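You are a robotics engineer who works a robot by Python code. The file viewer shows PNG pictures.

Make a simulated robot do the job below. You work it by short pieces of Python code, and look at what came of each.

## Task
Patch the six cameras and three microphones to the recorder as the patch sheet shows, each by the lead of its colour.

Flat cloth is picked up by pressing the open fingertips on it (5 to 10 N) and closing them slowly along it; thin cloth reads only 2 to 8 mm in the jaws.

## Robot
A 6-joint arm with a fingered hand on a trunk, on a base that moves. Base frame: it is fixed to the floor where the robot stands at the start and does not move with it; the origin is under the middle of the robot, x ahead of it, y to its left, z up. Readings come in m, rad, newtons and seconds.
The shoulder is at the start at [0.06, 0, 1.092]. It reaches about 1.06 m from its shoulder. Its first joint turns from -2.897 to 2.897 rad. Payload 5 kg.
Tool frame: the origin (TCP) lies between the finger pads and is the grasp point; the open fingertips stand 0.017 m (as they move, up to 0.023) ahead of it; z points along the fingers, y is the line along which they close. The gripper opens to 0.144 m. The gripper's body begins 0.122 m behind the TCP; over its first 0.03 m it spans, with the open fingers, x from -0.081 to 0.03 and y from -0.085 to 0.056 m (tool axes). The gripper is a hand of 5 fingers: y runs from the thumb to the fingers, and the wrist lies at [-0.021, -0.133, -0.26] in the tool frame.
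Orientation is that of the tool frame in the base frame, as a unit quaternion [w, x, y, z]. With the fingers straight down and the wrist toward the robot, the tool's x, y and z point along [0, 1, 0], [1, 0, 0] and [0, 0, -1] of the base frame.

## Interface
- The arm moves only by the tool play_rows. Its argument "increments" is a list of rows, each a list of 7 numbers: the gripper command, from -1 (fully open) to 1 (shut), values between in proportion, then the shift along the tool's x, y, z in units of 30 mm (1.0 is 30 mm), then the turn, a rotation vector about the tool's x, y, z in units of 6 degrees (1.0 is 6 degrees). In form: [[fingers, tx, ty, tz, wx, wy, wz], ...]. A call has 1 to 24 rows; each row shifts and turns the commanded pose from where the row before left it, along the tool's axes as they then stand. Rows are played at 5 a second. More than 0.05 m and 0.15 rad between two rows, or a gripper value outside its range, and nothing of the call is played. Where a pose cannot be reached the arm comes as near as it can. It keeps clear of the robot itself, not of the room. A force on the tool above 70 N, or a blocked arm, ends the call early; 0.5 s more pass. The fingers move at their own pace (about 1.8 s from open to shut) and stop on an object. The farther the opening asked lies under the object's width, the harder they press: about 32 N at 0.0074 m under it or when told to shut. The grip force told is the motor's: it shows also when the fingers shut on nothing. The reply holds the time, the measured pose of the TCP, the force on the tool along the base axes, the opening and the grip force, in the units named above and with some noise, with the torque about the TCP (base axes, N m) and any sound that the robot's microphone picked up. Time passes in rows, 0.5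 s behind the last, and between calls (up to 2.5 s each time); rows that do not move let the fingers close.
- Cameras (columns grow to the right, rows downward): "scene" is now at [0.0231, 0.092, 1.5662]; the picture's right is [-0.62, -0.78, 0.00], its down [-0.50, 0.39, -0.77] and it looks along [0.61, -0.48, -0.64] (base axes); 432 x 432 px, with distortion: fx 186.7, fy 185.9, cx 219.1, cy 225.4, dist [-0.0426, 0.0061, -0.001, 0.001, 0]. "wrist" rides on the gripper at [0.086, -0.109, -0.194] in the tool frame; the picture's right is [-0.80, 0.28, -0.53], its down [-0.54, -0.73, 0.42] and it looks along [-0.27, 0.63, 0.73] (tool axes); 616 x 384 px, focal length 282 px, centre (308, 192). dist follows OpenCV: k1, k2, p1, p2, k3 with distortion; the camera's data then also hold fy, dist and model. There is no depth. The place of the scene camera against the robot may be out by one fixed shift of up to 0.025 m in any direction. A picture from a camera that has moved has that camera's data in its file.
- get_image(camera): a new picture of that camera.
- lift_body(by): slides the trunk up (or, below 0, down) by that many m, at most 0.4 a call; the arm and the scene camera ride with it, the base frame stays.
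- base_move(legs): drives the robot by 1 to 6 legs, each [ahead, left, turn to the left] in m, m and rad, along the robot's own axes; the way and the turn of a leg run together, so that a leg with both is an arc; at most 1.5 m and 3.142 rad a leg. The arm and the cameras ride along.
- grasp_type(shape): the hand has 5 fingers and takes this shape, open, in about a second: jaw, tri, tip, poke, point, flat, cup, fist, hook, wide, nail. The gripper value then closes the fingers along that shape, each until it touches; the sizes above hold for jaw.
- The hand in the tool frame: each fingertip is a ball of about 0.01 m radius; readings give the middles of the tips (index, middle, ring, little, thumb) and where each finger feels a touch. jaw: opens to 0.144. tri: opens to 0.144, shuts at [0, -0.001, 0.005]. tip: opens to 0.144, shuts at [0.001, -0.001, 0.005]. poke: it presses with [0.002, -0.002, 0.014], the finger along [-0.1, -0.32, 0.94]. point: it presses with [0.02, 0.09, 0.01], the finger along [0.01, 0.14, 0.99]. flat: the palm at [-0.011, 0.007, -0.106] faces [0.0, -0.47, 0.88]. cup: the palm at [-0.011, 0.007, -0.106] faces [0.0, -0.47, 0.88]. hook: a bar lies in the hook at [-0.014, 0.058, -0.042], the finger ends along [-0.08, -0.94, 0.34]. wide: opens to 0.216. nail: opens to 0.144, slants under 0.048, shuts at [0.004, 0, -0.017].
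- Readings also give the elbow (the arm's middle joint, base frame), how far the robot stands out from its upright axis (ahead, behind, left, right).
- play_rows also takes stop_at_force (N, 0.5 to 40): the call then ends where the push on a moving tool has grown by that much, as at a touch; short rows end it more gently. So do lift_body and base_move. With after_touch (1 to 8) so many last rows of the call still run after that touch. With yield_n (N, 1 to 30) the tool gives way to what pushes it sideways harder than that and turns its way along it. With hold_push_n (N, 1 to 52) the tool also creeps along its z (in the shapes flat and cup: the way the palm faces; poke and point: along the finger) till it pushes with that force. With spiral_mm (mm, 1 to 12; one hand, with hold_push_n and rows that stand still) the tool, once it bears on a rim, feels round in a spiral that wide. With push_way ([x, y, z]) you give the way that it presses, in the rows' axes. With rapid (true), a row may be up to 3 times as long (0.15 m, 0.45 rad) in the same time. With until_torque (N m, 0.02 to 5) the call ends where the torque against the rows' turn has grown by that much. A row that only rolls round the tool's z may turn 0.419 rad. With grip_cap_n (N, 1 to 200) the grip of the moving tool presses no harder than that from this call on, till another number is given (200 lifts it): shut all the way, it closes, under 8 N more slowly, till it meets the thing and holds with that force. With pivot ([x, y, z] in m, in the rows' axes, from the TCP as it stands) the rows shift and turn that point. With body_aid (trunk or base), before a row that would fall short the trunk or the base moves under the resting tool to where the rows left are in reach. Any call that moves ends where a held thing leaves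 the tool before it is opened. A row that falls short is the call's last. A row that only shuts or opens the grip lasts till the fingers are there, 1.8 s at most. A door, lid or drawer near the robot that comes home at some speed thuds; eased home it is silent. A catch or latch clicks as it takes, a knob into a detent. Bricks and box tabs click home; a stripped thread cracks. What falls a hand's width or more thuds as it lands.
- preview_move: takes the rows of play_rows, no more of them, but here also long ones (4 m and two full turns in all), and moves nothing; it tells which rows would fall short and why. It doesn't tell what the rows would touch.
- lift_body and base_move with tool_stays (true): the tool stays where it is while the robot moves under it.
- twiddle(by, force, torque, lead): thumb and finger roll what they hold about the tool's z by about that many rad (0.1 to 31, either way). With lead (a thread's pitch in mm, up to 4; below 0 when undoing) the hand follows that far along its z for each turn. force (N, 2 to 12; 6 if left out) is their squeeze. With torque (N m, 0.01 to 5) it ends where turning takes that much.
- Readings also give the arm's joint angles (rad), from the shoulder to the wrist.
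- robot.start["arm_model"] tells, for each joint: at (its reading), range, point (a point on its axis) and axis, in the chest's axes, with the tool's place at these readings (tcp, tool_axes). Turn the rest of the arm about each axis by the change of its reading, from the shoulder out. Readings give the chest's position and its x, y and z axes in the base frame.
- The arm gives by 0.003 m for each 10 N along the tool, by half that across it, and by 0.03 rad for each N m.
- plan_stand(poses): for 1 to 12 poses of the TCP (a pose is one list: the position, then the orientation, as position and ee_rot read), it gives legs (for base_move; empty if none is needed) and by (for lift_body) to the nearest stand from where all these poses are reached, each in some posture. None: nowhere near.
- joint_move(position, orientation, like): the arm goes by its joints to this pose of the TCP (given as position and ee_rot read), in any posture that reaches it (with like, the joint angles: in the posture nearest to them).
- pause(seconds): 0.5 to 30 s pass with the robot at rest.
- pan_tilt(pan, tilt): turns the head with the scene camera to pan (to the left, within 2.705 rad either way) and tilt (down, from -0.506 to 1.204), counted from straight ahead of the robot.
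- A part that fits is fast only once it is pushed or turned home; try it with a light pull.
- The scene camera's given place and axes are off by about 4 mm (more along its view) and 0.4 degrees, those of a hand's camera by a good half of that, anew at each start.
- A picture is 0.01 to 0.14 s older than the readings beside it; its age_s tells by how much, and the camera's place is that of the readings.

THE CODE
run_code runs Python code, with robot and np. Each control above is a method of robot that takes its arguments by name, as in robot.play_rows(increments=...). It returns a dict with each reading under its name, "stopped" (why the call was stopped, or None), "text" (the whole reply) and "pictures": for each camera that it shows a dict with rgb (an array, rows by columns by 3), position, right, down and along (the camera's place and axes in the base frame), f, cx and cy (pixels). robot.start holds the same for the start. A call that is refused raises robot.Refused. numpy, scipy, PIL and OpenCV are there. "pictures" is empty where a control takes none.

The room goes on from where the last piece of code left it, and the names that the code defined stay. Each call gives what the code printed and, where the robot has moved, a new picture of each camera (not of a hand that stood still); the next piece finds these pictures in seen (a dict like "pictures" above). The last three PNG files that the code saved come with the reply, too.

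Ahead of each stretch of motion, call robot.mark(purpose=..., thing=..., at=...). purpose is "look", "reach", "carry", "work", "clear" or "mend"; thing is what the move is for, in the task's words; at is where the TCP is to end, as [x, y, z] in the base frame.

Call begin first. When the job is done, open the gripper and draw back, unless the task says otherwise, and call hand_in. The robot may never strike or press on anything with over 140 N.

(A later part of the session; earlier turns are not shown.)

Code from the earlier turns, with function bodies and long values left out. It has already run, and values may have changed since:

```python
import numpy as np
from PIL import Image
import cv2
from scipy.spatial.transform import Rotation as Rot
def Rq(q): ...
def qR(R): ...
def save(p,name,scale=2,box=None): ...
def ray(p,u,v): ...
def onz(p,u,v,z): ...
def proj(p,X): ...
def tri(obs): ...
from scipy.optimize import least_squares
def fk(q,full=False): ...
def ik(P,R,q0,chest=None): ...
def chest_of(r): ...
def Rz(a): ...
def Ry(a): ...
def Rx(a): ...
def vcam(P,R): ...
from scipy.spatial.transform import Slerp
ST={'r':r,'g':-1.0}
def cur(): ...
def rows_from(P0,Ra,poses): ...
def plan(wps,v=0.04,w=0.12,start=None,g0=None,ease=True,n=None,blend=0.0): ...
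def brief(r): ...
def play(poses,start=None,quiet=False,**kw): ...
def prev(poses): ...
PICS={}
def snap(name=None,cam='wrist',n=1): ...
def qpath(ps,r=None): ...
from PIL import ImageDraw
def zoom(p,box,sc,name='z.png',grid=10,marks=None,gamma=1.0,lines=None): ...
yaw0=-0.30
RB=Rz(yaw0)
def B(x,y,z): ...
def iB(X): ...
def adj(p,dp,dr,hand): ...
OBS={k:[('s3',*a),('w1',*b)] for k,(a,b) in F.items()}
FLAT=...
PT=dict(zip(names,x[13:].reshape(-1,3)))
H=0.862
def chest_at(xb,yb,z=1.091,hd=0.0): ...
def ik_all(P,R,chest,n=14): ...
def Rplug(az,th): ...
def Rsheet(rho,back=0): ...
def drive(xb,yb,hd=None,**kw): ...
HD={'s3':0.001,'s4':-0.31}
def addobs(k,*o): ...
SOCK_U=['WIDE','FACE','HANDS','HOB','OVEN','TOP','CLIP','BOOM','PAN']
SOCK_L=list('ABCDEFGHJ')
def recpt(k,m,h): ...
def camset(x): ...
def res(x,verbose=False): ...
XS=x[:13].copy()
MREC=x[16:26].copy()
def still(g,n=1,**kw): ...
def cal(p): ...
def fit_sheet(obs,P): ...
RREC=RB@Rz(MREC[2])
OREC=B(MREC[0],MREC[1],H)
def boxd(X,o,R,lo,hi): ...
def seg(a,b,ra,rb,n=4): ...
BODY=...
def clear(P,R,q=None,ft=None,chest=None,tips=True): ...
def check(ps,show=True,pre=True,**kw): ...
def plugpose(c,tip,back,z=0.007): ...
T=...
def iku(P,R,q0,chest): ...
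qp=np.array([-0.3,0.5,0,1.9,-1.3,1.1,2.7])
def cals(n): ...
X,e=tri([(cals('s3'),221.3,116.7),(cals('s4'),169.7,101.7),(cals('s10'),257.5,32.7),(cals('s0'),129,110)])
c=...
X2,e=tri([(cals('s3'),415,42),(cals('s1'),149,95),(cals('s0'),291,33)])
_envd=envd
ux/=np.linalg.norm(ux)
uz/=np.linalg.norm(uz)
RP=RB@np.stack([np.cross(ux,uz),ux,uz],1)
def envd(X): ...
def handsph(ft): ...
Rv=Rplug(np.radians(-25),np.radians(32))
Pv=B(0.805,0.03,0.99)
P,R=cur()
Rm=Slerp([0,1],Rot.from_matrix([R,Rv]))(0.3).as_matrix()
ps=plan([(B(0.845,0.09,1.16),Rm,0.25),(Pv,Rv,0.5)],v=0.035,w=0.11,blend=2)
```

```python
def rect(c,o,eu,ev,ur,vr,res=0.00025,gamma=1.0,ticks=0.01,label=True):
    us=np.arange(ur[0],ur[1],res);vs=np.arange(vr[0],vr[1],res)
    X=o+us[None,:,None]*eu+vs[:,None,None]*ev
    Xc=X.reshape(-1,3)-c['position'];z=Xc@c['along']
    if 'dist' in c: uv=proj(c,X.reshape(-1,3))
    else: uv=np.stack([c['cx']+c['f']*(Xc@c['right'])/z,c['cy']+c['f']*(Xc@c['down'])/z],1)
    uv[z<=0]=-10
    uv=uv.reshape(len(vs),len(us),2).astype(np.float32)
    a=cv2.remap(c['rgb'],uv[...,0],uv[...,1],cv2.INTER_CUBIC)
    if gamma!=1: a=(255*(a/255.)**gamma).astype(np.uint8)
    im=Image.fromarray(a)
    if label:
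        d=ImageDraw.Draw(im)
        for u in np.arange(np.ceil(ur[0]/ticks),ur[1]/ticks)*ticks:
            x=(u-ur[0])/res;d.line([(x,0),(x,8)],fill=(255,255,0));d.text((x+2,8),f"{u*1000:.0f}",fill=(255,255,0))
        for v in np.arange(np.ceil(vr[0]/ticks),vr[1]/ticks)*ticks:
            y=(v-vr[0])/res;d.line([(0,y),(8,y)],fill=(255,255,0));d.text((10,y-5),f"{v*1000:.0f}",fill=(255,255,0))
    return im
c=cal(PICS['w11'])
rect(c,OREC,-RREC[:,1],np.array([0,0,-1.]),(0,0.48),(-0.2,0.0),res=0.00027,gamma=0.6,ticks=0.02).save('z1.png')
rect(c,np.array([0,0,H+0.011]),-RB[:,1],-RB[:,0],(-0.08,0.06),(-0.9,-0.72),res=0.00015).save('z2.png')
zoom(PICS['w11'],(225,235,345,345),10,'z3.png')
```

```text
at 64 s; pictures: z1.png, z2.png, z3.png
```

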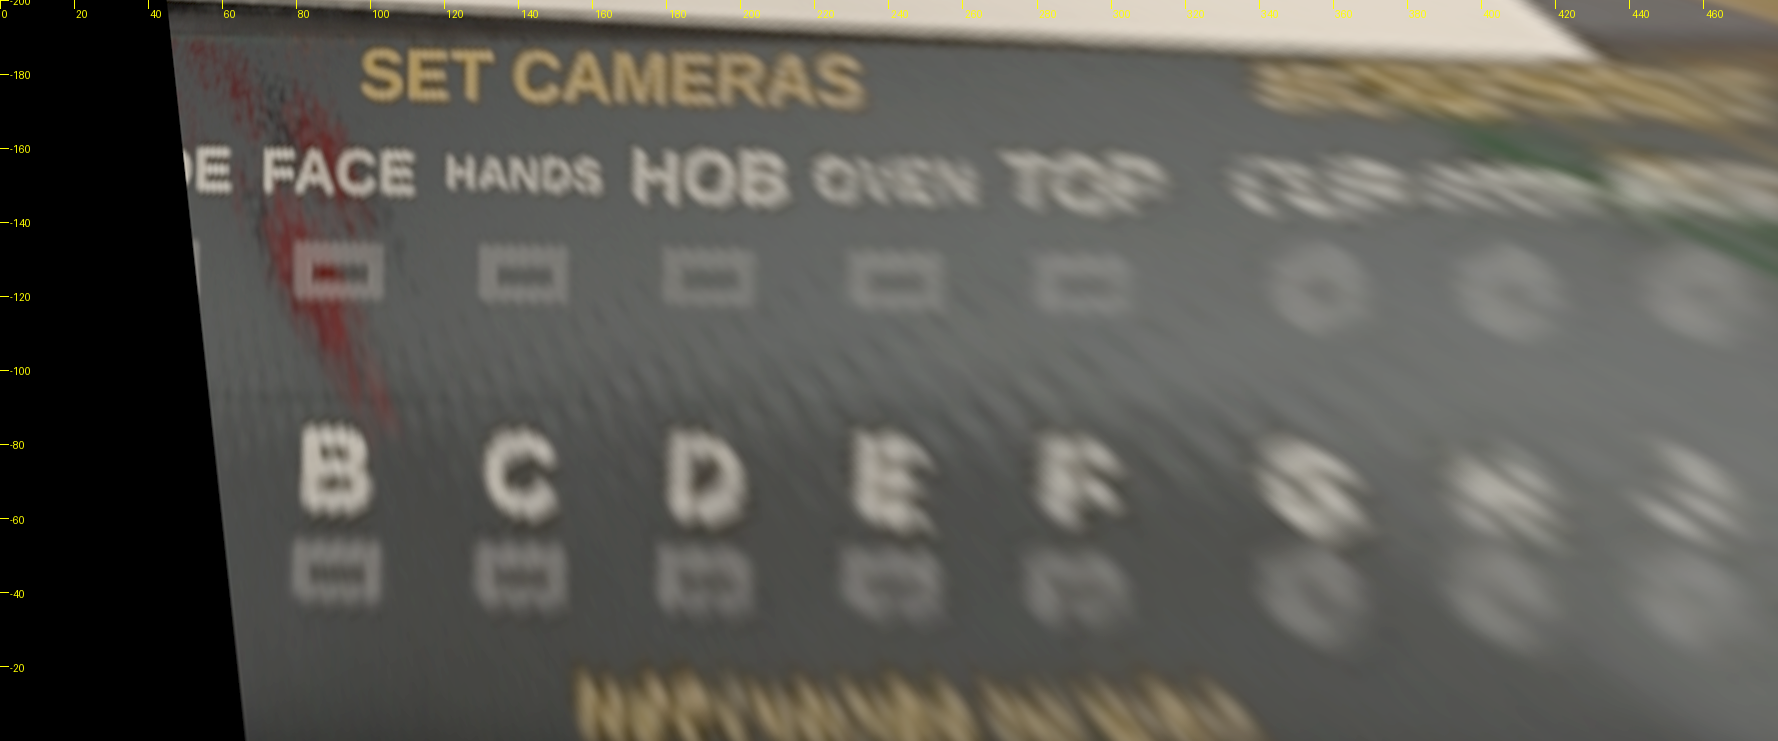

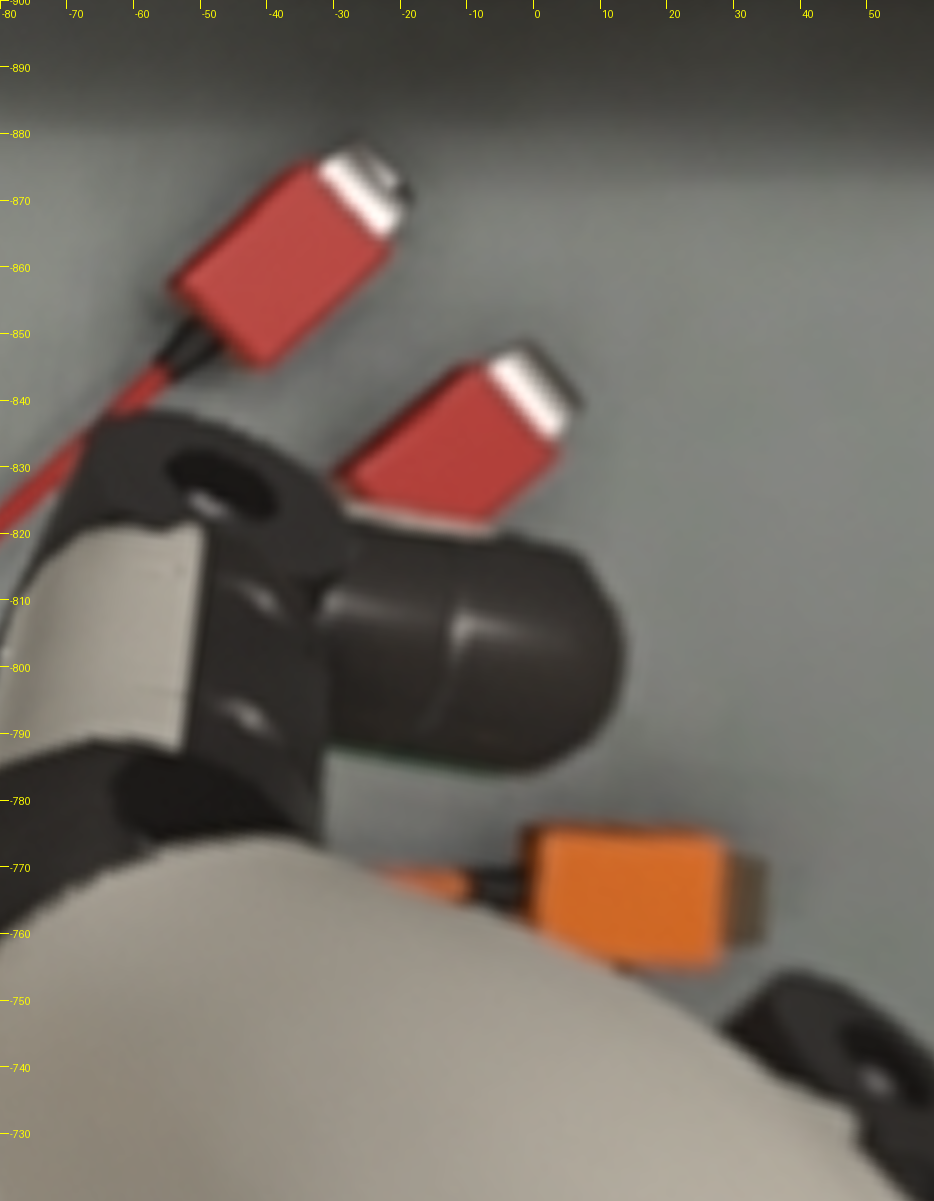

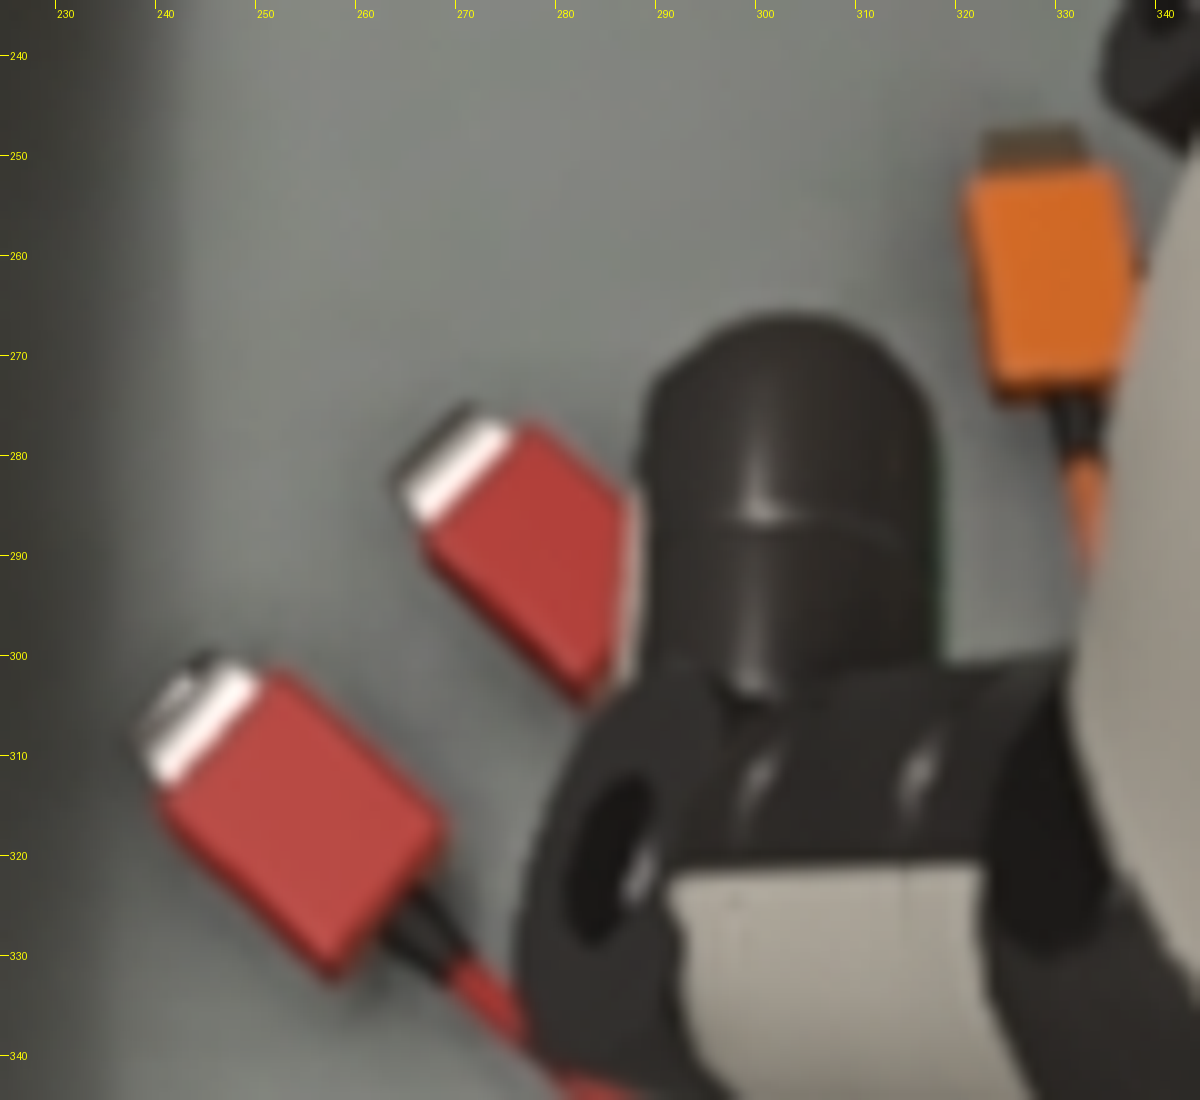

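```python
from scipy.ndimage import gaussian_filter,map_coordinates
from scipy.optimize import minimize
def pj(c,X):
    if 'dist' in c: return proj(c,X)
    Xc=np.atleast_2d(X)-c['position'];z=Xc@c['along']
    return np.stack([c['cx']+c['f']*(Xc@c['right'])/z,c['cy']+c['f']*(Xc@c['down'])/z],1)
def recframe(m,h): return B(m[0],m[1],h),RB@Rz(m[2])
def sockloc(k,m):
    row=SOCK_U if k in SOCK_U else SOCK_L;i=row.index(k)
    return np.array([0,-(m[6]+m[7]*i+(m[10] if i>=6 else 0)),m[8] if k in SOCK_U else m[9]])
def sock(k,m=None,h=None):
    m=MREC if m is None else m;h=H if h is None else h
    o,R=recframe(m,h);return o+R@sockloc(k,m)
def isjack(k): return k in('CLIP','BOOM','PAN','G','H','J')
def match_sock(c,k,rng_px=6,Xc=None,blur=0.8):
    X=sock(k) if Xc is None else Xc;o,R=recframe(MREC,H);eu=-R[:,1];ev=R[:,2]
    u0=pj(c,X)[0];cor=pj(c,np.array([X+a*0.017*eu+b*(0.016 if isjack(k) else 0.0105)*ev for a in(-1,1) for b in(-1,1)]))
    lo=np.floor(cor.min(0)).astype(int);hi=np.ceil(cor.max(0)).astype(int)
    if lo.min()<2 or hi[0]>c['rgb'].shape[1]-3 or hi[1]>c['rgb'].shape[0]-3: return None
    S=4;us=np.arange(lo[0]-2,hi[0]+2,1/S);vs=np.arange(lo[1]-2,hi[1]+2,1/S);U,V=np.meshgrid(us,vs)
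    D=((U-c['cx'])/c['f'])[...,None]*c['right']+((V-c['cy'])/c['f'])[...,None]*c['down']+c['along']
    t=((X-c['position'])@R[:,0])/(D@R[:,0]);Y=c['position']+D*t[...,None]-X;a=Y@eu;b=Y@ev
    if isjack(k): rr=np.hypot(a,b);T=((rr<0.0115)&(rr>0.0037)).astype(float);M=rr<0.0155
    else: T=((abs(a)<0.0117)&(abs(b)<0.0068)&~((abs(a)<0.0074)&(abs(b)<0.0027))).astype(float);M=(abs(a)<0.017)&(abs(b)<0.0105)
    T=gaussian_filter(T,blur*S);M[1::2]=False;M[:,1::2]=False
    t_=T[M]-T[M].mean();t_/=np.linalg.norm(t_);g=c['rgb'][...,1].astype(float);U,V=U[M],V[M]
    def sc(d):
        s_=map_coordinates(g,[V+d[1],U+d[0]],order=1);s_=s_-s_.mean();return -(s_@t_)/(np.linalg.norm(s_)+1e-6)
    best=min(((sc((a,b)),a,b) for a in np.arange(-rng_px,rng_px+.1,0.75) for b in np.arange(-rng_px,rng_px+.1,0.75)))
    o_=minimize(sc,best[1:],method='Nelder-Mead',options=dict(xatol=0.02,fatol=1e-5,initial_simplex=np.array([best[1:],np.add(best[1:],[.4,0]),np.add(best[1:],[0,.4])])))
    return u0+o_.x,-o_.fun,o_.x
MREC=np.r_[MREC[:10],0.014]
SO={}
for n in ['w1','w3','w11']:
    c=cal(PICS[n])
    for k in SOCK_U+SOCK_L:
        o=match_sock(c,k,rng_px=4.5)
        if o and o[1]>0.7: SO[(n,k)]=o[0];print(n,k,np.round(o[0],2),round(o[1],2),np.round(o[2],2))
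```

```text
w1 WIDE [201.62 120.46] 0.96 [0.13 0.05]
w1 FACE [222.47 131.5 ] 0.98 [0.15 0.1 ]
w1 HANDS [242.01 141.85] 0.97 [0.05 0.08]
w1 HOB [260.8  151.72] 0.92 [0.3  0.16]
w1 OVEN [278.02 160.91] 0.96 [-0.02  0.09]
w1 PAN [338.92 192.14] 0.74 [-4.7 -3.3]
w1 A [190.9  143.06] 0.96 [ 0.08 -0.07]
w1 B [210.31 152.61] 0.96 [-0.03 -0.06]
w1 C [229.07 161.83] 0.96 [0.24 0.13]
w1 D [246.33 170.33] 0.98 [-0.03  0.07]
w1 E [263.21 178.29] 0.93 [ 0.21 -0.11]
w1 F [285.23 188.88] 0.74 [6.39 2.75]
w1 H [309.   201.68] 0.85 [-3.33 -0.81]
w3 WIDE [397.98  53.58] 0.97 [-0.06  0.21]
w3 FACE [420.96  62.99] 0.97 [-0.08  0.2 ]
w3 HANDS [445.01  72.83] 0.96 [-0.05  0.21]
w3 HOB [470.09  83.12] 0.97 [-0.08  0.21]
w3 A [392.18  78.61] 0.96 [-0.09 -0.05]
w3 B [412.2   87.35] 0.96 [-0.08 -0.04]
w3 C [433.11  96.67] 0.96 [0.05 0.22]
w3 D [454.61 105.99] 0.97 [-0.06  0.12]
w3 E [476.96 115.77] 0.96 [-0.2  0.1]
w11 FACE [141.93 316.9 ] 0.87 [ 3.86 -3.55]
w11 HANDS [157.44 253.46] 0.97 [ 3.78 -2.61]
w11 HOB [169.17 205.42] 0.97 [ 3.72 -1.94]
w11 OVEN [178.35 167.77] 0.97 [ 3.67 -1.43]
w11 TOP [185.74 137.54] 0.97 [ 3.63 -0.98]
w11 CLIP [193.17 107.27] 0.98 [3.39 0.47]
w11 BOOM [198.02  87.53] 0.97 [3.37 0.82]
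w11 PAN [202.13  70.78] 0.94 [3.34 1.17]
w11 B [179.32 345.25] 0.96 [ 2.21 -1.94]
w11 C [187.38 292.05] 0.95 [ 2.29 -1.8 ]
w11 D [193.83 249.76] 0.95 [ 2.33 -1.2 ]
w11 E [199.17 214.4 ] 0.96 [ 2.4  -1.31]
w11 F [203.55 185.54] 0.95 [ 2.38 -0.68]
w11 G [208.6  155.22] 0.87 [2.71 0.58]
w11 H [211.47 134.22] 0.84 [2.5 0.2]
w11 J [214.12 116.8 ] 0.9 [2.46 0.75]
at 64 s; pictures: none, as the robot has not moved
```

```python
for k in [('w1','PAN'),('w1','F'),('w1','H')]: SO.pop(k,None)
for k in SOCK_U+SOCK_L:
    if k in OBS: OBS[k]=[o for o in OBS[k] if o[0][0]=='s']
addobs('red1',('w11',253.7,316.5));addobs('or1',('w11',329.7,262));addobs('corner',('w11',324,23.3))
addobs('rec_TRfront',('w11',192.3,12.7));addobs('rec_TRback',('w5',410,23.3),('w6',408,33.5));addobs('rec_TLfront',('w5',19.5,87.5),('w7',171.7,150.5));addobs('rec_TLback',('w7',194.7,85.7))
addobs('purple1',('w8',262.3,174));addobs('seam_back',('w7',210,75.5))
FLAT.update({'red1':0.011,'red2':0.011,'or1':0.011,'or2':0.011,'purple1':0.009})
def recpt(k,m,h):
    W,D,Ht=m[3:6];o,R=recframe(m,h)
    if k in SOCK_U+SOCK_L: return sock(k,m,h)
    loc={'rec_BL':(0,0,0),'rec_TLfront':(0,0,Ht),'rec_TLback':(D,0,Ht),'rec_TRback':(D,-W,Ht),'rec_TRfront':(0,-W,Ht)}.get(k)
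    return None if loc is None else o+R@np.array(loc)
def bundle(extra=None,verbose=True):
    global XS,MREC,H,RREC,OREC
    free=[k for k in OBS if recpt(k,MREC,H) is None]
    cams=sorted({o[0] for v in OBS.values() for o in v}|{n for n,k in SO})
    nc=len(cams)
    def res(x,vb=False):
        h=x[0];m=x[13:24];E=x[24:24+6*nc].reshape(nc,6);X=dict(zip(free,x[24+6*nc:].reshape(-1,3)));C={};out=[]
        for c,e in zip(cams,E):
            C[c]=adj(PICS[c],Rz(HD[c])@x[1:4]+e[:3],x[4:7]+e[3:],False) if c[0]=='s' else adj(PICS[c],x[7:10]+e[:3],x[10:13]+e[3:],True)
        for k in OBS:
            P=X[k] if k in X else recpt(k,m,h)
            for c,u,v in OBS[k]:
                e=pj(C[c],P)[0]-[u,v];out+=list(e/0.6)
                if vb and np.abs(e).max()>1: print(k,c,np.round(e,1))
            if k in FLAT and k in X: out.append((P[2]-h-FLAT[k])/0.0015)
        for (n,k),uv in SO.items():
            e=pj(C[n],sock(k,m,h))[0]-uv;out+=list(e/0.25)
            if vb and np.abs(e).max()>0.5: print(n,k,np.round(e,2))
        out+=list(x[1:4]/0.015)+list(x[4:7]/0.007)+list(x[7:10]/0.002)+list(x[10:13]/0.004)+list((E[:,:3]/0.0005).ravel())+list((E[:,3:]/0.0012).ravel())
        if extra: out+=extra(x)
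        return np.array(out)
    o=least_squares(res,np.r_[H,XS[1:13],MREC,np.zeros(6*nc),np.array([PT[k] for k in free]).ravel()],loss='soft_l1',x_scale=0.001);x=o.x
    res(x,verbose);sd=np.sqrt(np.diag(np.linalg.inv(o.jac.T@o.jac)))
    XS=x[:13].copy();MREC=x[13:24].copy();H=x[0];OREC,RREC=recframe(MREC,H);PT.update(dict(zip(free,x[24+6*nc:].reshape(-1,3))))
    print('H,cal',np.round(XS,4),'\n sd',np.round(sd[:13],4),'\nrec',np.round(MREC,4),'\n sd',np.round(sd[13:24],4),'rms',np.sqrt(np.mean(o.fun**2)))
    print({c:np.round(e*1000,1).tolist() for c,e in zip(cams,x[24:24+6*nc].reshape(nc,6)) if c[0]=='w'})
bundle()
for k in['red1','red2','or1','or2','purple1']: print(k,np.round(iB(PT[k]),4))
for k in['A','C','F','G','J','WIDE','PAN']: print(k,np.round(iB(sock(k)),4))
```

```text
rec_BL w1 [-0.4  1.1]
sheetBL w0 [-0.6  1.8]
seam_front w4 [0.1 1.8]
H,cal [ 0.8594 -0.0014  0.0097 -0.0145 -0.0035  0.0028  0.0025 -0.001   0.0016  0.0028  0.0016 -0.0022  0.0016] 
 sd [0.0016 0.0025 0.0026 0.003  0.0033 0.0028 0.0022 0.0009 0.0009 0.0012 0.0017 0.0014 0.0015] 
rec [ 0.9255  0.1541 -0.023   0.4766  0.1562  0.1984  0.0402  0.0483  0.1332  0.0533  0.0124] 
 sd [0.001  0.001  0.0018 0.001  0.0009 0.0012 0.0006 0.0001 0.0011 0.0011 0.0006] rms 0.600228182100376
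{'w0': [-0.1, 0.1, -0.0, -0.8, -0.5, 0.5], 'w1': [0.2, 0.1, 0.1, -0.5, 0.4, 0.7], 'w11': [-0.1, -0.0, -0.2, 6.7, -0.4, -2.7], 'w2': [0.3, 0.2, 0.1, -0.6, 0.9, -0.5], 'w3': [0.1, 0.0, -0.0, -0.2, 0.5, 0.2], 'w4': [-0.1, 0.0, 0.3, -0.3, 0.0, -0.1], 'w5': [-0.1, -0.1, -0.1, 0.4, -1.0, 0.5], 'w6': [-0.2, -0.1, -0.0, 0.2, -0.3, -0.2], 'w7': [0.1, -0.1, -0.0, 0.4, 0.3, 0.4], 'w8': [-0.1, -0.0, -0.0, 0.1, -0.3, -0.0]}
red1 [0.8616 0.0361 0.8691]
red2 [0.8298 0.0099 0.8699]
or1 [ 0.7652 -0.017   0.8683]
or2 [ 0.7152 -0.0151  0.8702]
purple1 [1.1866 0.2234 0.868 ]
A [0.9245 0.114  0.9127]
C [0.9223 0.0174 0.9127]
F [ 0.919  -0.1274  0.9127]
G [ 0.9176 -0.1881  0.9127]
J [ 0.9154 -0.2846  0.9127]
WIDE [0.9245 0.114  0.9926]
PAN [ 0.9154 -0.2846  0.9926]
at 64 s; pictures: none, as the robot has not moved
```

```python
ST['r']=robot.grasp_type(shape='tip');ST['g']=-1;print(ST['r']['fingertips'],ST['r']['opening'])
# plug model: origin at the middle of the body, x toward the tip
PL,PW,PH_=0.028,0.020,0.011
def boxpts(x0,x1,w,h): return np.array([[x,y,z] for x in(x0,x1) for y in(-w/2,w/2) for z in(-h/2,h/2)])
EDG=[(0,1),(0,2),(1,3),(2,3),(4,5),(4,6),(5,7),(6,7),(0,4),(1,5),(2,6),(3,7)]
def pluglines(c,P,R,jack=False):
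    L=[]
    for b in ([boxpts(-PL/2,PL/2,PW,PH_),boxpts(PL/2,PL/2+0.009,0.014,0.0045)]):
        uv=pj(c,P+b@R.T);L+=[(uv[i],uv[j]) for i,j in EDG]
    return L
HUE={'red':(0,10),'orange':(13,6),'yellow':(24,7),'green':(60,18),'blue':(110,14),'purple':(138,16),'pink':(170,12),'teal':(88,12)}
def chroma(c,col,uv):
    """soft mask of the plug's colour around pixel uv"""
    a=c['rgb'].astype(float)+4;n=a/a.sum(2,keepdims=True);u,v=np.round(uv).astype(int)
    fg=np.median(n[v-2:v+3,u-2:u+3].reshape(-1,3),0);bg=np.median(n[max(v-30,0):v+30,max(u-30,0):u+30].reshape(-1,3),0)
    A=a-4;w=(fg-bg)/((fg-bg)@(fg-bg));m=(n-bg)@w
    off=np.linalg.norm(n-bg-m[...,None]*(fg-bg),axis=2)/np.linalg.norm(fg-bg)
    return np.clip(m,0,1.0)*np.clip(1.6-2*off,0,1)
def render_hull(c,X,box,S=4,blur=0.8):
    uv=(pj(c,X)-[box[0],box[1]]+0.5)*S-0.5;im=np.zeros(((box[3]-box[1])*S,(box[2]-box[0])*S),np.uint8)
    cv2.fillConvexPoly(im,cv2.convexHull(np.round(uv*16).astype(np.int32)),255,cv2.LINE_AA,4)
    return gaussian_filter(cv2.resize(im.astype(np.float32)/255,(box[2]-box[0],box[3]-box[1]),interpolation=cv2.INTER_AREA),blur)
def fit_flat(c,xy,az,col=None,show='z1.png',occl=None,dims=None):
    P0=B(xy[0],xy[1],H+PH_/2);uv=pj(c,P0)[0];m=chroma(c,col,uv);r_=int(0.032*c['f']/np.linalg.norm(P0-c['position']))+3
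    box=(max(int(uv[0])-r_,0),max(int(uv[1])-r_,0),min(int(uv[0])+r_,616),min(int(uv[1])+r_,384));M=m[box[1]:box[3],box[0]:box[2]]
    def pose(x): return P0+B(x[0]*1e-3,x[1]*1e-3,0),RB@Rz(az+x[2]*0.05)
    def f(x):
        P,R=pose(x);I=render_hull(c,P+boxpts(-PL/2,PL/2,PW,PH_)@R.T,box);return (I*(1-2*M)).sum()
    x=np.zeros(3)
    for st in(2,0.7): x=minimize(f,x,method='Nelder-Mead',options=dict(initial_simplex=x+np.vstack([np.zeros(3),np.eye(3)*st]),xatol=0.03,fatol=0.01)).x
    P,R=pose(x)
    if show: zoom(c,box,max(4,900//(box[2]-box[0])),show,lines=pluglines(c,P,R))
    print('plug',np.round(iB(P),4),'az',round(np.degrees(az+x[2]*0.05),1));return iB(P),az+x[2]*0.05
c=cal(PICS['w11'])
pr,azr=fit_flat(c,(0.8616,0.036),np.radians(-47))
```

```text
[[-0.0003, 0.0808, 0.0044], [-0.0121, -0.0051, -0.067], [-0.0352, -0.0097, -0.0784], [-0.0513, -0.0123, -0.0885], [0.0008, -0.0822, 0.0035]] 0.1315
plug [0.8611 0.0378 0.8649] az -47.2
at 65 s; pictures: scene, wrist, z1.png
```

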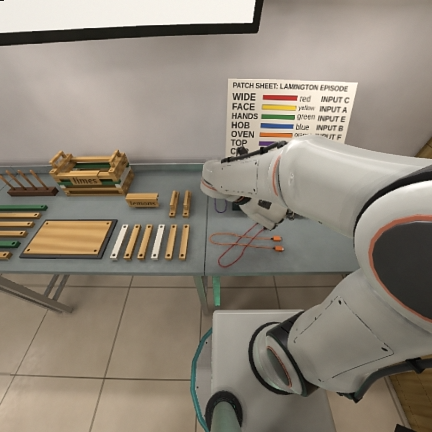

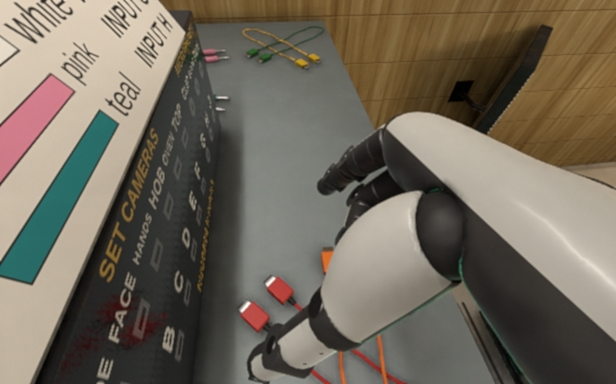

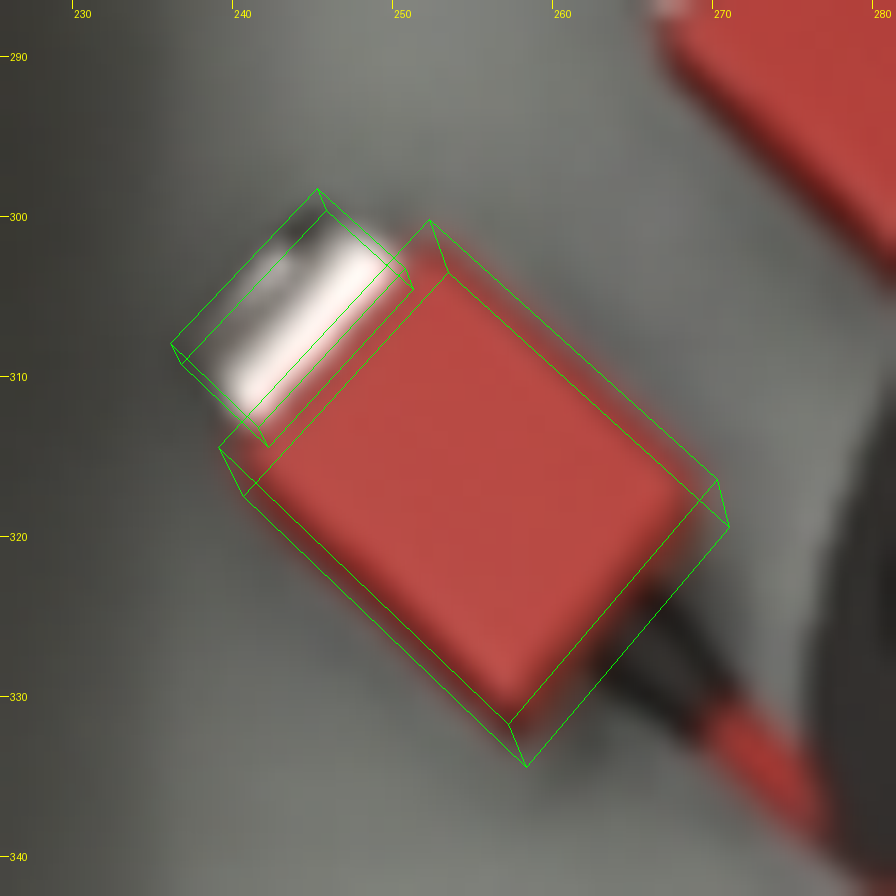

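```python
TH=np.radians(38);FP=np.array([0.0005,-0.0005,0.005])
def gcmd(op): return 1-2*op/0.144
def grasp_pose(p,az,th=None,back=0.003,h=0.010,side=0.0):
    th=TH if th is None else th;R=Rplug(az,th);u=np.array([np.cos(az),np.sin(az),0]);l=np.array([-u[1],u[0],0])
    return B(*(np.array([p[0],p[1],H+h])-back*u+side*l))-R@FP,R
Pg,Rg=grasp_pose(pr,azr)
robot.mark(purpose="reach",thing="the red lead's first plug",at=list(Pg))
ps=plan([(Pg+[0,0,0.03],Rg,gcmd(0.03))],v=0.02,w=0.08,n=9)
print(clear(Pg,Rg,ft=[[0,0.025,0.005]]+ST['r']['fingertips'][1:4]+[[0,-0.025,0.004]],tips=False))
if check(ps,ft=[[0,0.025,0.005]]+ST['r']['fingertips'][1:4]+[[0,-0.025,0.004]]):
    play(ps);print(ST['r']['fingertips'])
    c=cal(snap('w12',n=4));P,R=cur()
    zoom(c,(200,160,400,360),6,'z2.png',gamma=0.8,marks=pj(c,P+np.array(ST['r']['fingertips'])@R.T),lines=pluglines(c,B(*pr),RB@Rz(azr)))
```

```text
{'bench': 0.002285727733302389, 'lip': 0.33922215966974356, 'wall': 0.3225592417376212, 'rwall': 0.8763129176481687, 'rec': 0.014692575553057627, 'sheet': 0.005055576269316877, 'kit': 0.10304194764667135, 'panel': 0.3262906043710924, 'strip': 0.619267332228664}
9 rows; ikerr 0.0 max dq 0.07 end q [-0.43  0.45  1.89 -1.25  1.72  2.88] {'bench': (0.03, 8), 'rec': (0.036, 8), 'sheet': (0.02, 8)}
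t:67.4 | position:[0.8311, -0.2127, 0.9022] | ee_rot:[0.177, 0.801, -0.501, 0.275] | ft_force:[0.1, 1.1, -1.0] | ft_torque:[-0.03, 0.05, 0.02] | opening:0.032 | finger_force:15.2 | joint angles:[-0.435, 0.457, 0.0, 1.89, -1.257, 1.723, 2.871] | stopped: None
    joints allow a turn about the tool's z of : [0.175, -1.92]
    stops so far : 1
[[0.0013, 0.0219, 0.0056], [-0.0125, -0.0049, -0.0669], [-0.0354, -0.0094, -0.0793], [-0.0519, -0.0117, -0.0884], [0.0, -0.0283, 0.0036]]
at 67 s; pictures: scene, wrist, z2.png
```

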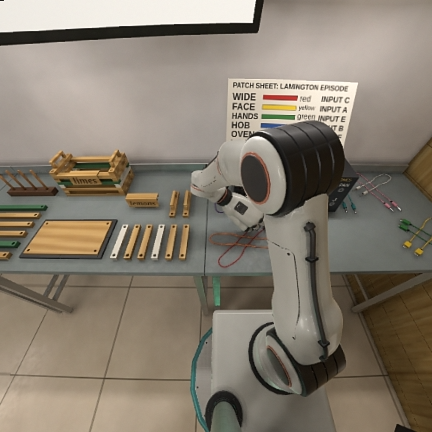

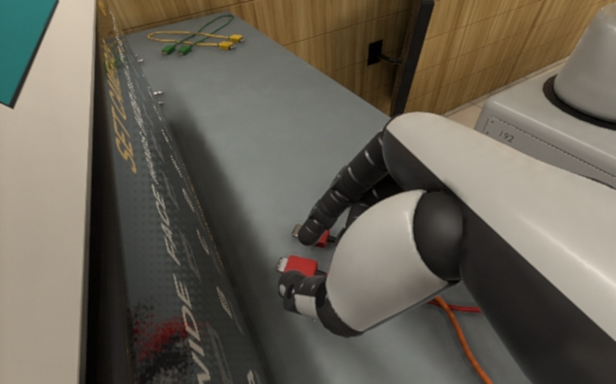

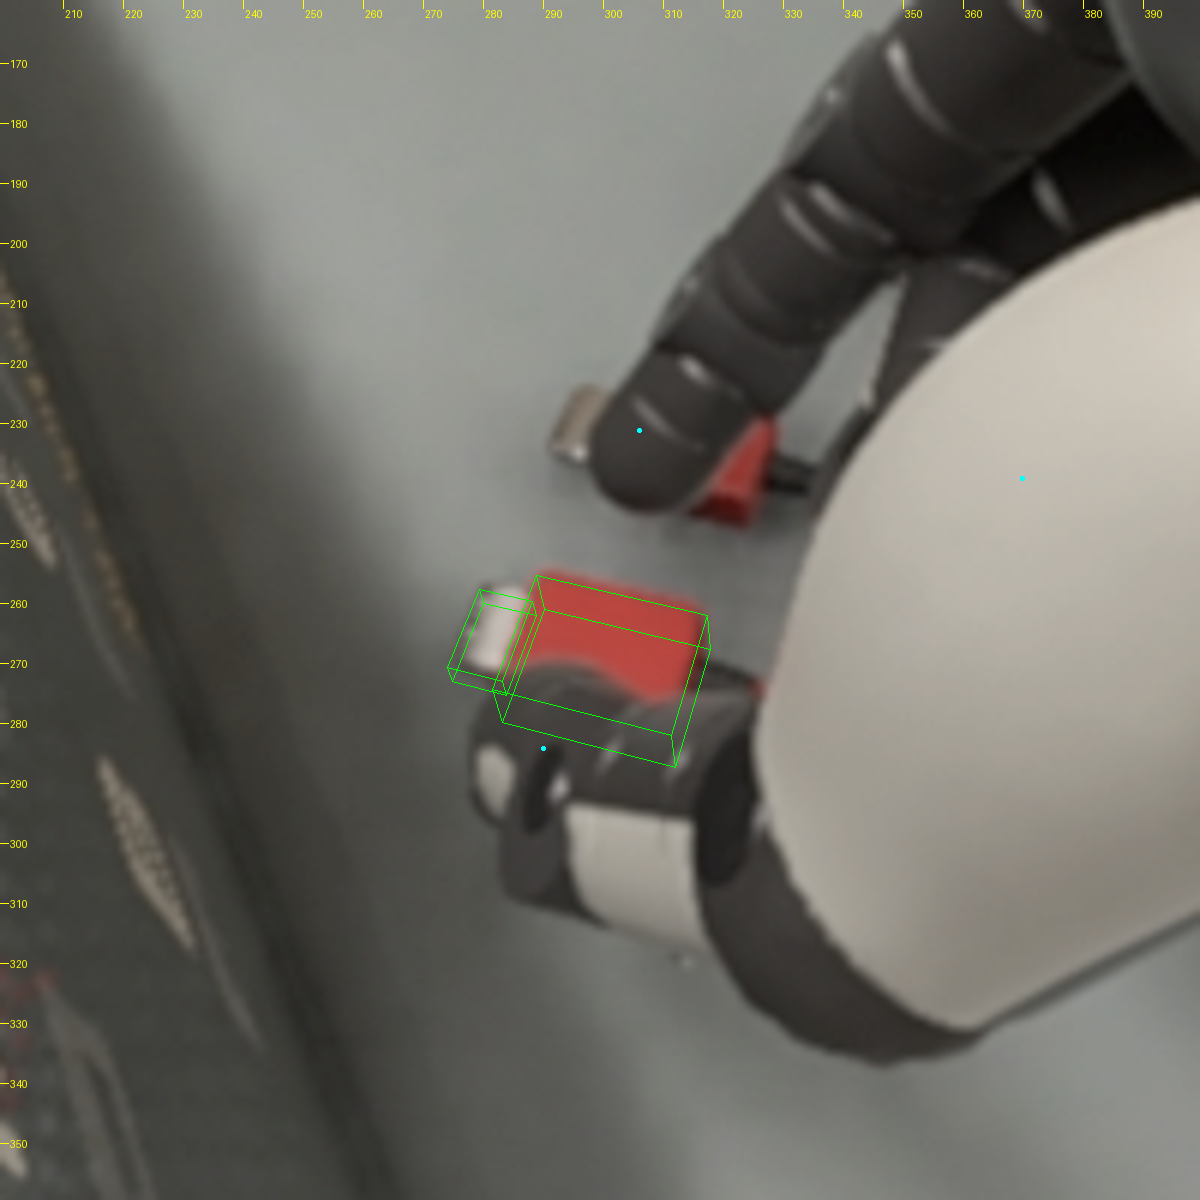

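```python
ST['r']=robot.pause(seconds=0.5);brief(ST['r']);print(ST['r']['fingertips'])
for zc in(1.05,0.98):
  for base in [(0.307,0.051),(0.27,0.17),(0.22,0.17)]:
    out=[]
    for k in ['insA','insF','upWIDE','red','orange','purple']:
        Pp,az=T[k];q,e=iku(B(*Pp),Rplug(np.radians(az),TH),qp,chest_at(*base,zc,yaw0))
        out.append(f"{k}:{q[1]:.1f},{q[3]:.1f},{q[5]:.1f},[{q[6]:.2f}]" if e<1e-4 else f"{k}:--")
    print(zc,base,' '.join(out))
```

```text
t:67.9 | position:[0.831, -0.2126, 0.9022] | ee_rot:[0.177, 0.801, -0.501, 0.275] | ft_force:[0.1, -0.5, -0.2] | ft_torque:[-0.01, 0.02, 0.02] | opening:0.0279 | finger_force:0.0 | joint angles:[-0.435, 0.456, 0.0, 1.892, -1.255, 1.719, 2.871] | stopped: None
    mean force : [-0.11, 0.0, -0.27]
    stops so far : 1
[[-0.0002, 0.0235, 0.006], [-0.0125, -0.0049, -0.0669], [-0.0355, -0.01, -0.0783], [-0.0516, -0.0122, -0.0876], [-0.0002, -0.0259, 0.0038]]
1.05 (0.307, 0.051) insA:0.2,2.2,1.1,[2.85] insF:0.1,2.4,0.7,[2.95] upWIDE:-0.0,2.3,1.3,[2.61] red:0.5,1.9,1.6,[2.93] orange:0.6,1.8,2.0,[3.08] purple:1.0,1.0,1.3,[2.32]
1.05 (0.27, 0.17) insA:0.2,2.2,0.9,[2.85] insF:0.2,2.2,0.5,[2.95] upWIDE:-0.1,2.3,1.0,[2.57] red:0.5,1.9,1.5,[2.88] orange:0.6,1.7,1.9,[2.95] purple:1.0,1.0,1.2,[2.30]
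1.05 (0.22, 0.17) insA:0.3,2.1,0.9,[2.79] insF:0.3,2.0,0.5,[2.82] upWIDE:0.1,2.2,1.0,[2.55] red:0.6,1.7,1.5,[2.79] orange:0.7,1.5,2.0,[2.85] purple:1.2,0.6,1.3,[2.06]
0.98 (0.307, 0.051) insA:0.1,2.2,1.2,[2.62] insF:-0.1,2.3,0.7,[2.57] upWIDE:-0.1,2.2,1.4,[2.39] red:0.4,1.9,1.8,[2.77] orange:0.4,1.8,2.2,[2.92] purple:1.0,0.9,1.4,[2.19]
0.98 (0.27, 0.17) insA:0.1,2.2,1.0,[2.59] insF:0.1,2.1,0.4,[2.49] upWIDE:-0.2,2.2,1.1,[2.32] red:0.4,1.9,1.6,[2.71] orange:0.5,1.7,2.1,[2.79] purple:0.9,1.0,1.2,[2.17]
0.98 (0.22, 0.17) insA:0.2,2.0,1.0,[2.55] insF:0.2,2.0,0.5,[2.42] upWIDE:-0.0,2.1,1.1,[2.31] red:0.5,1.7,1.6,[2.64] orange:0.6,1.5,2.2,[2.69] purple:1.2,0.5,1.4,[1.92]
at 68 s; pictures: scene, wrist
```

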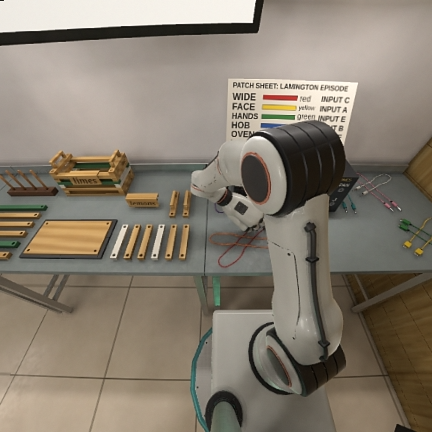

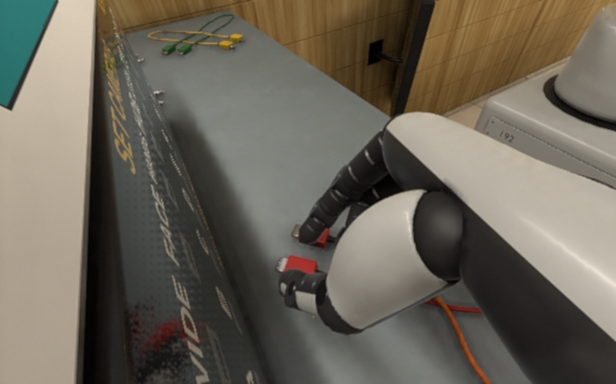

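```python
ST['r']=robot.lift_body(by=-0.07,tool_stays=True);brief(ST['r'])
def fit_flat(c,xy,az,show='z1.png',dark=0.72,dims=False):
    P0=B(xy[0],xy[1],H+PH_/2);uv=pj(c,P0+[0,0,PH_/2])[0];m=chroma(c,None,uv);r_=int(0.032*c['f']/np.linalg.norm(P0-c['position']))+3
    box=(max(int(uv[0])-r_,0),max(int(uv[1])-r_,0),min(int(uv[0])+r_,616),min(int(uv[1])+r_,384));M=m[box[1]:box[3],box[0]:box[2]].copy()
    a=c['rgb'][box[1]:box[3],box[0]:box[2]].astype(float);lum=a.mean(2);bg=np.percentile(lum[M<0.2],75)
    occ=cv2.morphologyEx(((lum<dark*bg*0.85)&(M<0.3)).astype(np.uint8),cv2.MORPH_OPEN,np.ones((5,5),np.uint8));occ=cv2.dilate(occ,np.ones((3,3),np.uint8))>0
    Wt=(1-2*M)*(~occ)
    def pose(x): return P0+B(x[0]*1e-3,x[1]*1e-3,0),RB@Rz(az+x[2]*0.05)
    def f(x):
        P,R=pose(x);I=render_hull(c,P+boxpts(-PL/2,PL/2,PW,PH_)@R.T,box);return (((I-M)**2)*(~occ)).sum()
    x=np.zeros(3)
    for st in(2,0.7): x=minimize(f,x,method='Nelder-Mead',options=dict(initial_simplex=x+np.vstack([np.zeros(3),np.eye(3)*st]),xatol=0.03,fatol=0.01)).x
    P,R=pose(x)
    if show: zoom(c,box,max(4,700//(box[2]-box[0])),show,lines=pluglines(c,P,R))
    print('plug',np.round(iB(P),4),'az',round(np.degrees(az+x[2]*0.05),1),'err',round(f(x),1));return iB(P),az+x[2]*0.05
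c=cal(snap('w13',n=4))
PL,PW,PH_=0.0275,0.0195,0.0105
pr,azr=fit_flat(c,pr,azr)
```

```text
t:69.6 | position:[0.8309, -0.2124, 0.9038] | ee_rot:[0.176, 0.799, -0.504, 0.276] | ft_force:[-0.4, 0.1, -0.7] | ft_torque:[-0.03, 0.03, -0.01] | opening:0.0282 | finger_force:0.1 | joint angles:[-0.433, 0.344, 0.0, 1.855, -1.312, 1.868, 2.71] | stopped: None
    stops so far : 1
plug [0.8603 0.0368 0.8646] az -44.4 err 104.6
at 70 s; pictures: scene, wrist, z1.png
```

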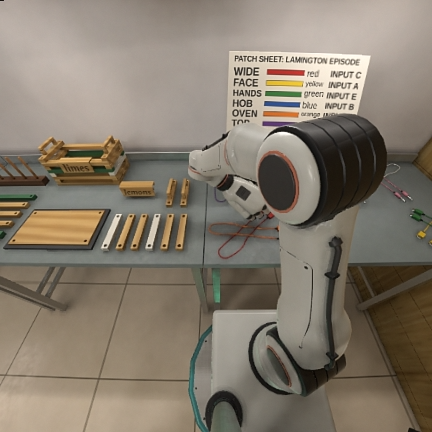

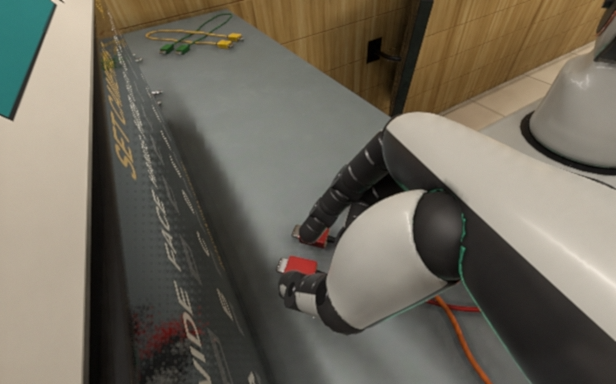

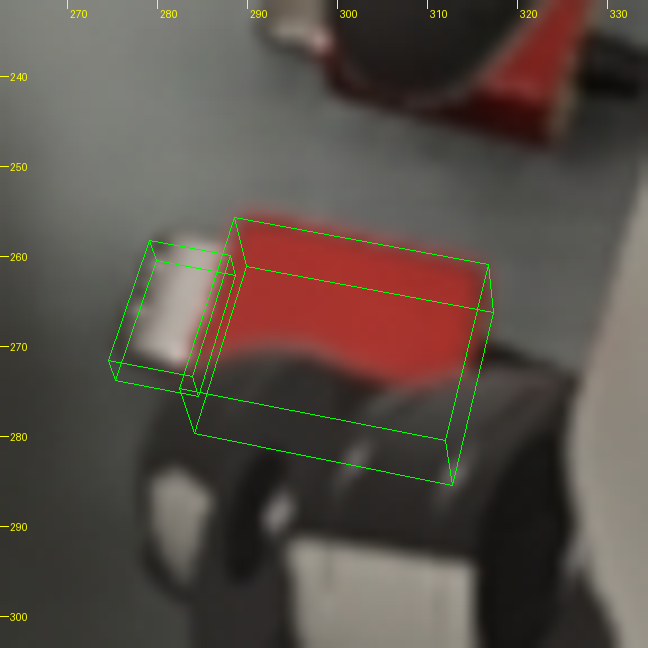

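```python
azr=np.radians(-46)
Pg,Rg=grasp_pose(pr,azr,side=0.0015)
g=ST['g']
r=play([(Pg+[0,0,0.02],Rg,g),(Pg+[0,0,0.011],Rg,g),(Pg+[0,0,0.007],Rg,g),(Pg+[0,0,0.004],Rg,g),(Pg+[0,0,0.002],Rg,g),(Pg,Rg,g),(Pg-[0,0,0.002],Rg,g),(Pg-[0,0,0.004],Rg,g)],stop_at_force=3)
def tipsw():
    P,R=cur();ft=np.array(ST['r']['fingertips']);return np.round([iB(P+R@ft[0]),iB(P+R@ft[4])],4)
print(r['fingertips'],tipsw(),H)
c=cal(snap('w14',n=4));P,R=cur()
zoom(c,(240,190,360,330),8,'z2.png',gamma=0.8,marks=pj(c,P+np.array(ST['r']['fingertips'])@R.T),lines=pluglines(c,B(*pr),RB@Rz(azr)))
```

```text
t:71.5 | position:[0.831, -0.2118, 0.8784] | ee_rot:[0.168, 0.806, -0.494, 0.278] | ft_force:[0.1, 0.7, 0.5] | ft_torque:[0.03, 0.0, -0.01] | opening:0.0284 | finger_force:0.0 | joint angles:[-0.435, 0.365, 0.0, 1.892, -1.283, 1.784, 2.773] | stopped: stopped in row 5: the force on the tool changed by as much as was asked; the commanded pose now lies on the row's line, as far along as the tool got
    touch : [None, None, None, None, [-0.0082, -0.0286, 0.0173]]
    joints allow a turn about the tool's z of : [0.349, -1.745]
    stops so far : 1
    stopped in row 5 : the force on the tool changed by as much as was asked; the commanded pose now lies on the row's line, as far along as the tool got
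[[-0.0002, 0.0235, 0.006], [-0.0134, -0.0054, -0.0659], [-0.0355, -0.01, -0.0783], [-0.0516, -0.0122, -0.0876], [-0.0002, -0.0259, 0.0038]] [[0.8421 0.0243 0.8735]
 [0.8766 0.0598 0.8754]] 0.8593568397595331
at 72 s; pictures: scene, wrist, z2.png
```

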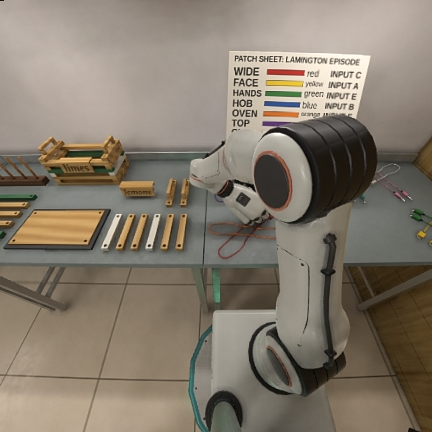

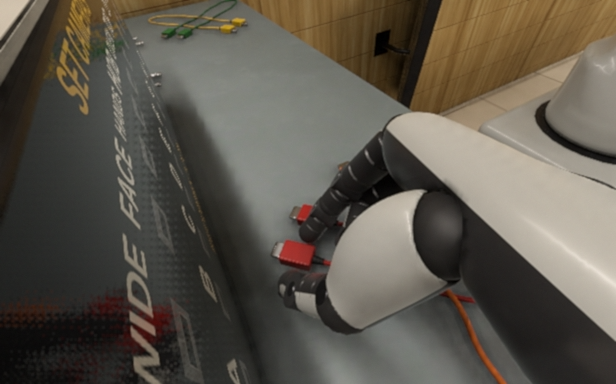

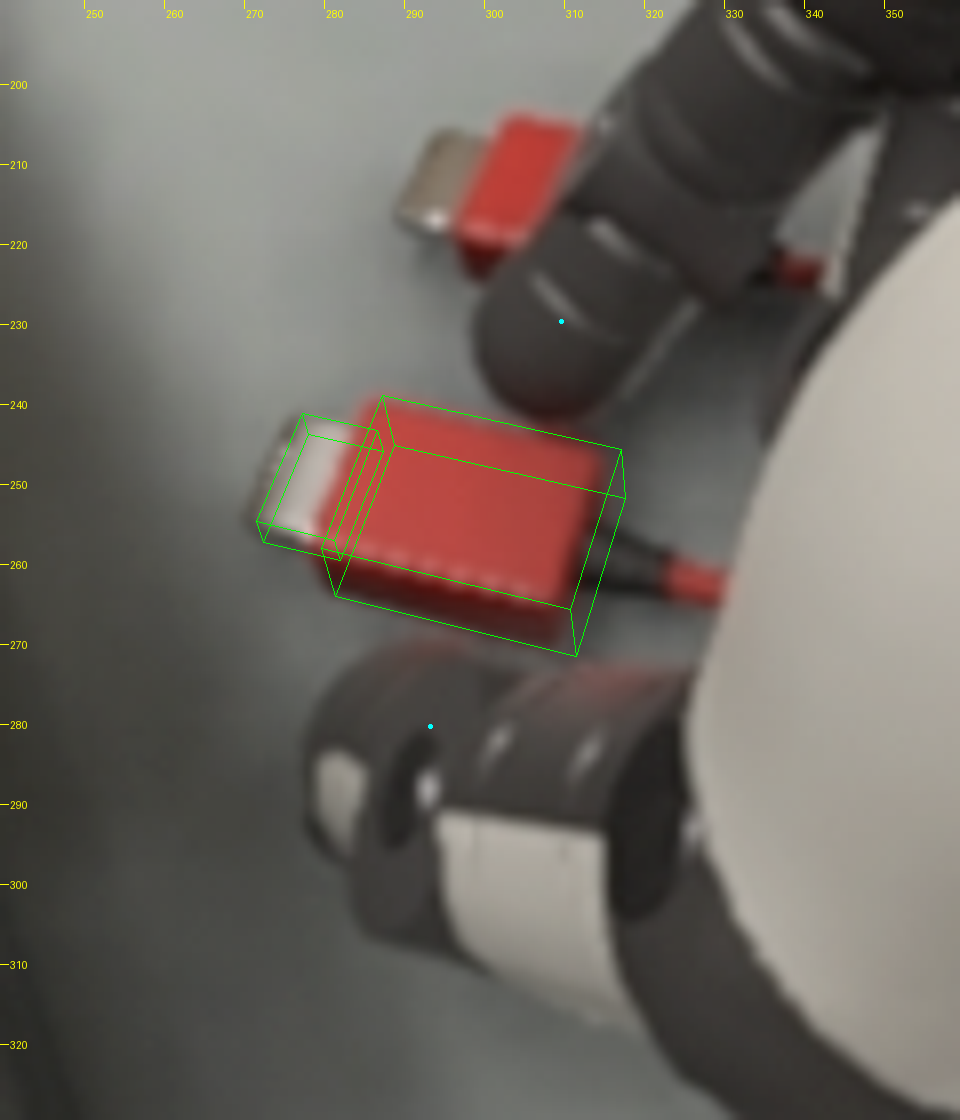

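```python
H=0.8597;OREC,RREC=recframe(MREC,H)
r=still(1.0,3,grip_cap_n=20);print(r['fingertips'],tipsw())
P,R=cur();print([None if t is None else np.round(iB(P+R@np.array(t)),4) for t in r.get('touch',[])])
c=cal(snap('w15',n=4))
zoom(c,(240,190,360,330),8,'z2.png',gamma=0.8,marks=pj(c,P+np.array(ST['r']['fingertips'])@R.T),lines=pluglines(c,B(*pr),RB@Rz(azr)))
```

```text
t:73.4 | position:[0.8309, -0.2119, 0.8782] | ee_rot:[0.168, 0.807, -0.494, 0.277] | ft_force:[-0.1, 0.1, 0.0] | ft_torque:[-0.01, -0.02, -0.02] | opening:0.0174 | finger_force:9.2 | joint angles:[-0.435, 0.367, 0.0, 1.892, -1.285, 1.785, 2.773] | stopped: None
    mean force : [0.21, 0.06, 0.61]
    touch : [[0.0005, 0.0097, 0.0068], None, None, None, [-0.0016, -0.0101, 0.0061]]
    joints allow a turn about the tool's z of : [0.349, -1.745]
    stops so far : 1
[[0.0009, 0.0164, 0.0051], [-0.0114, -0.0051, -0.0813], [-0.0351, -0.0092, -0.0905], [-0.0512, -0.0088, -0.0995], [-0.0002, -0.0189, 0.0039]] [[0.8474 0.0289 0.8747]
 [0.8715 0.0547 0.875 ]]
[array([0.8527, 0.0331, 0.8731]), None, None, None, array([0.8654, 0.0484, 0.8724])]
at 73 s; pictures: scene, wrist, z2.png
```

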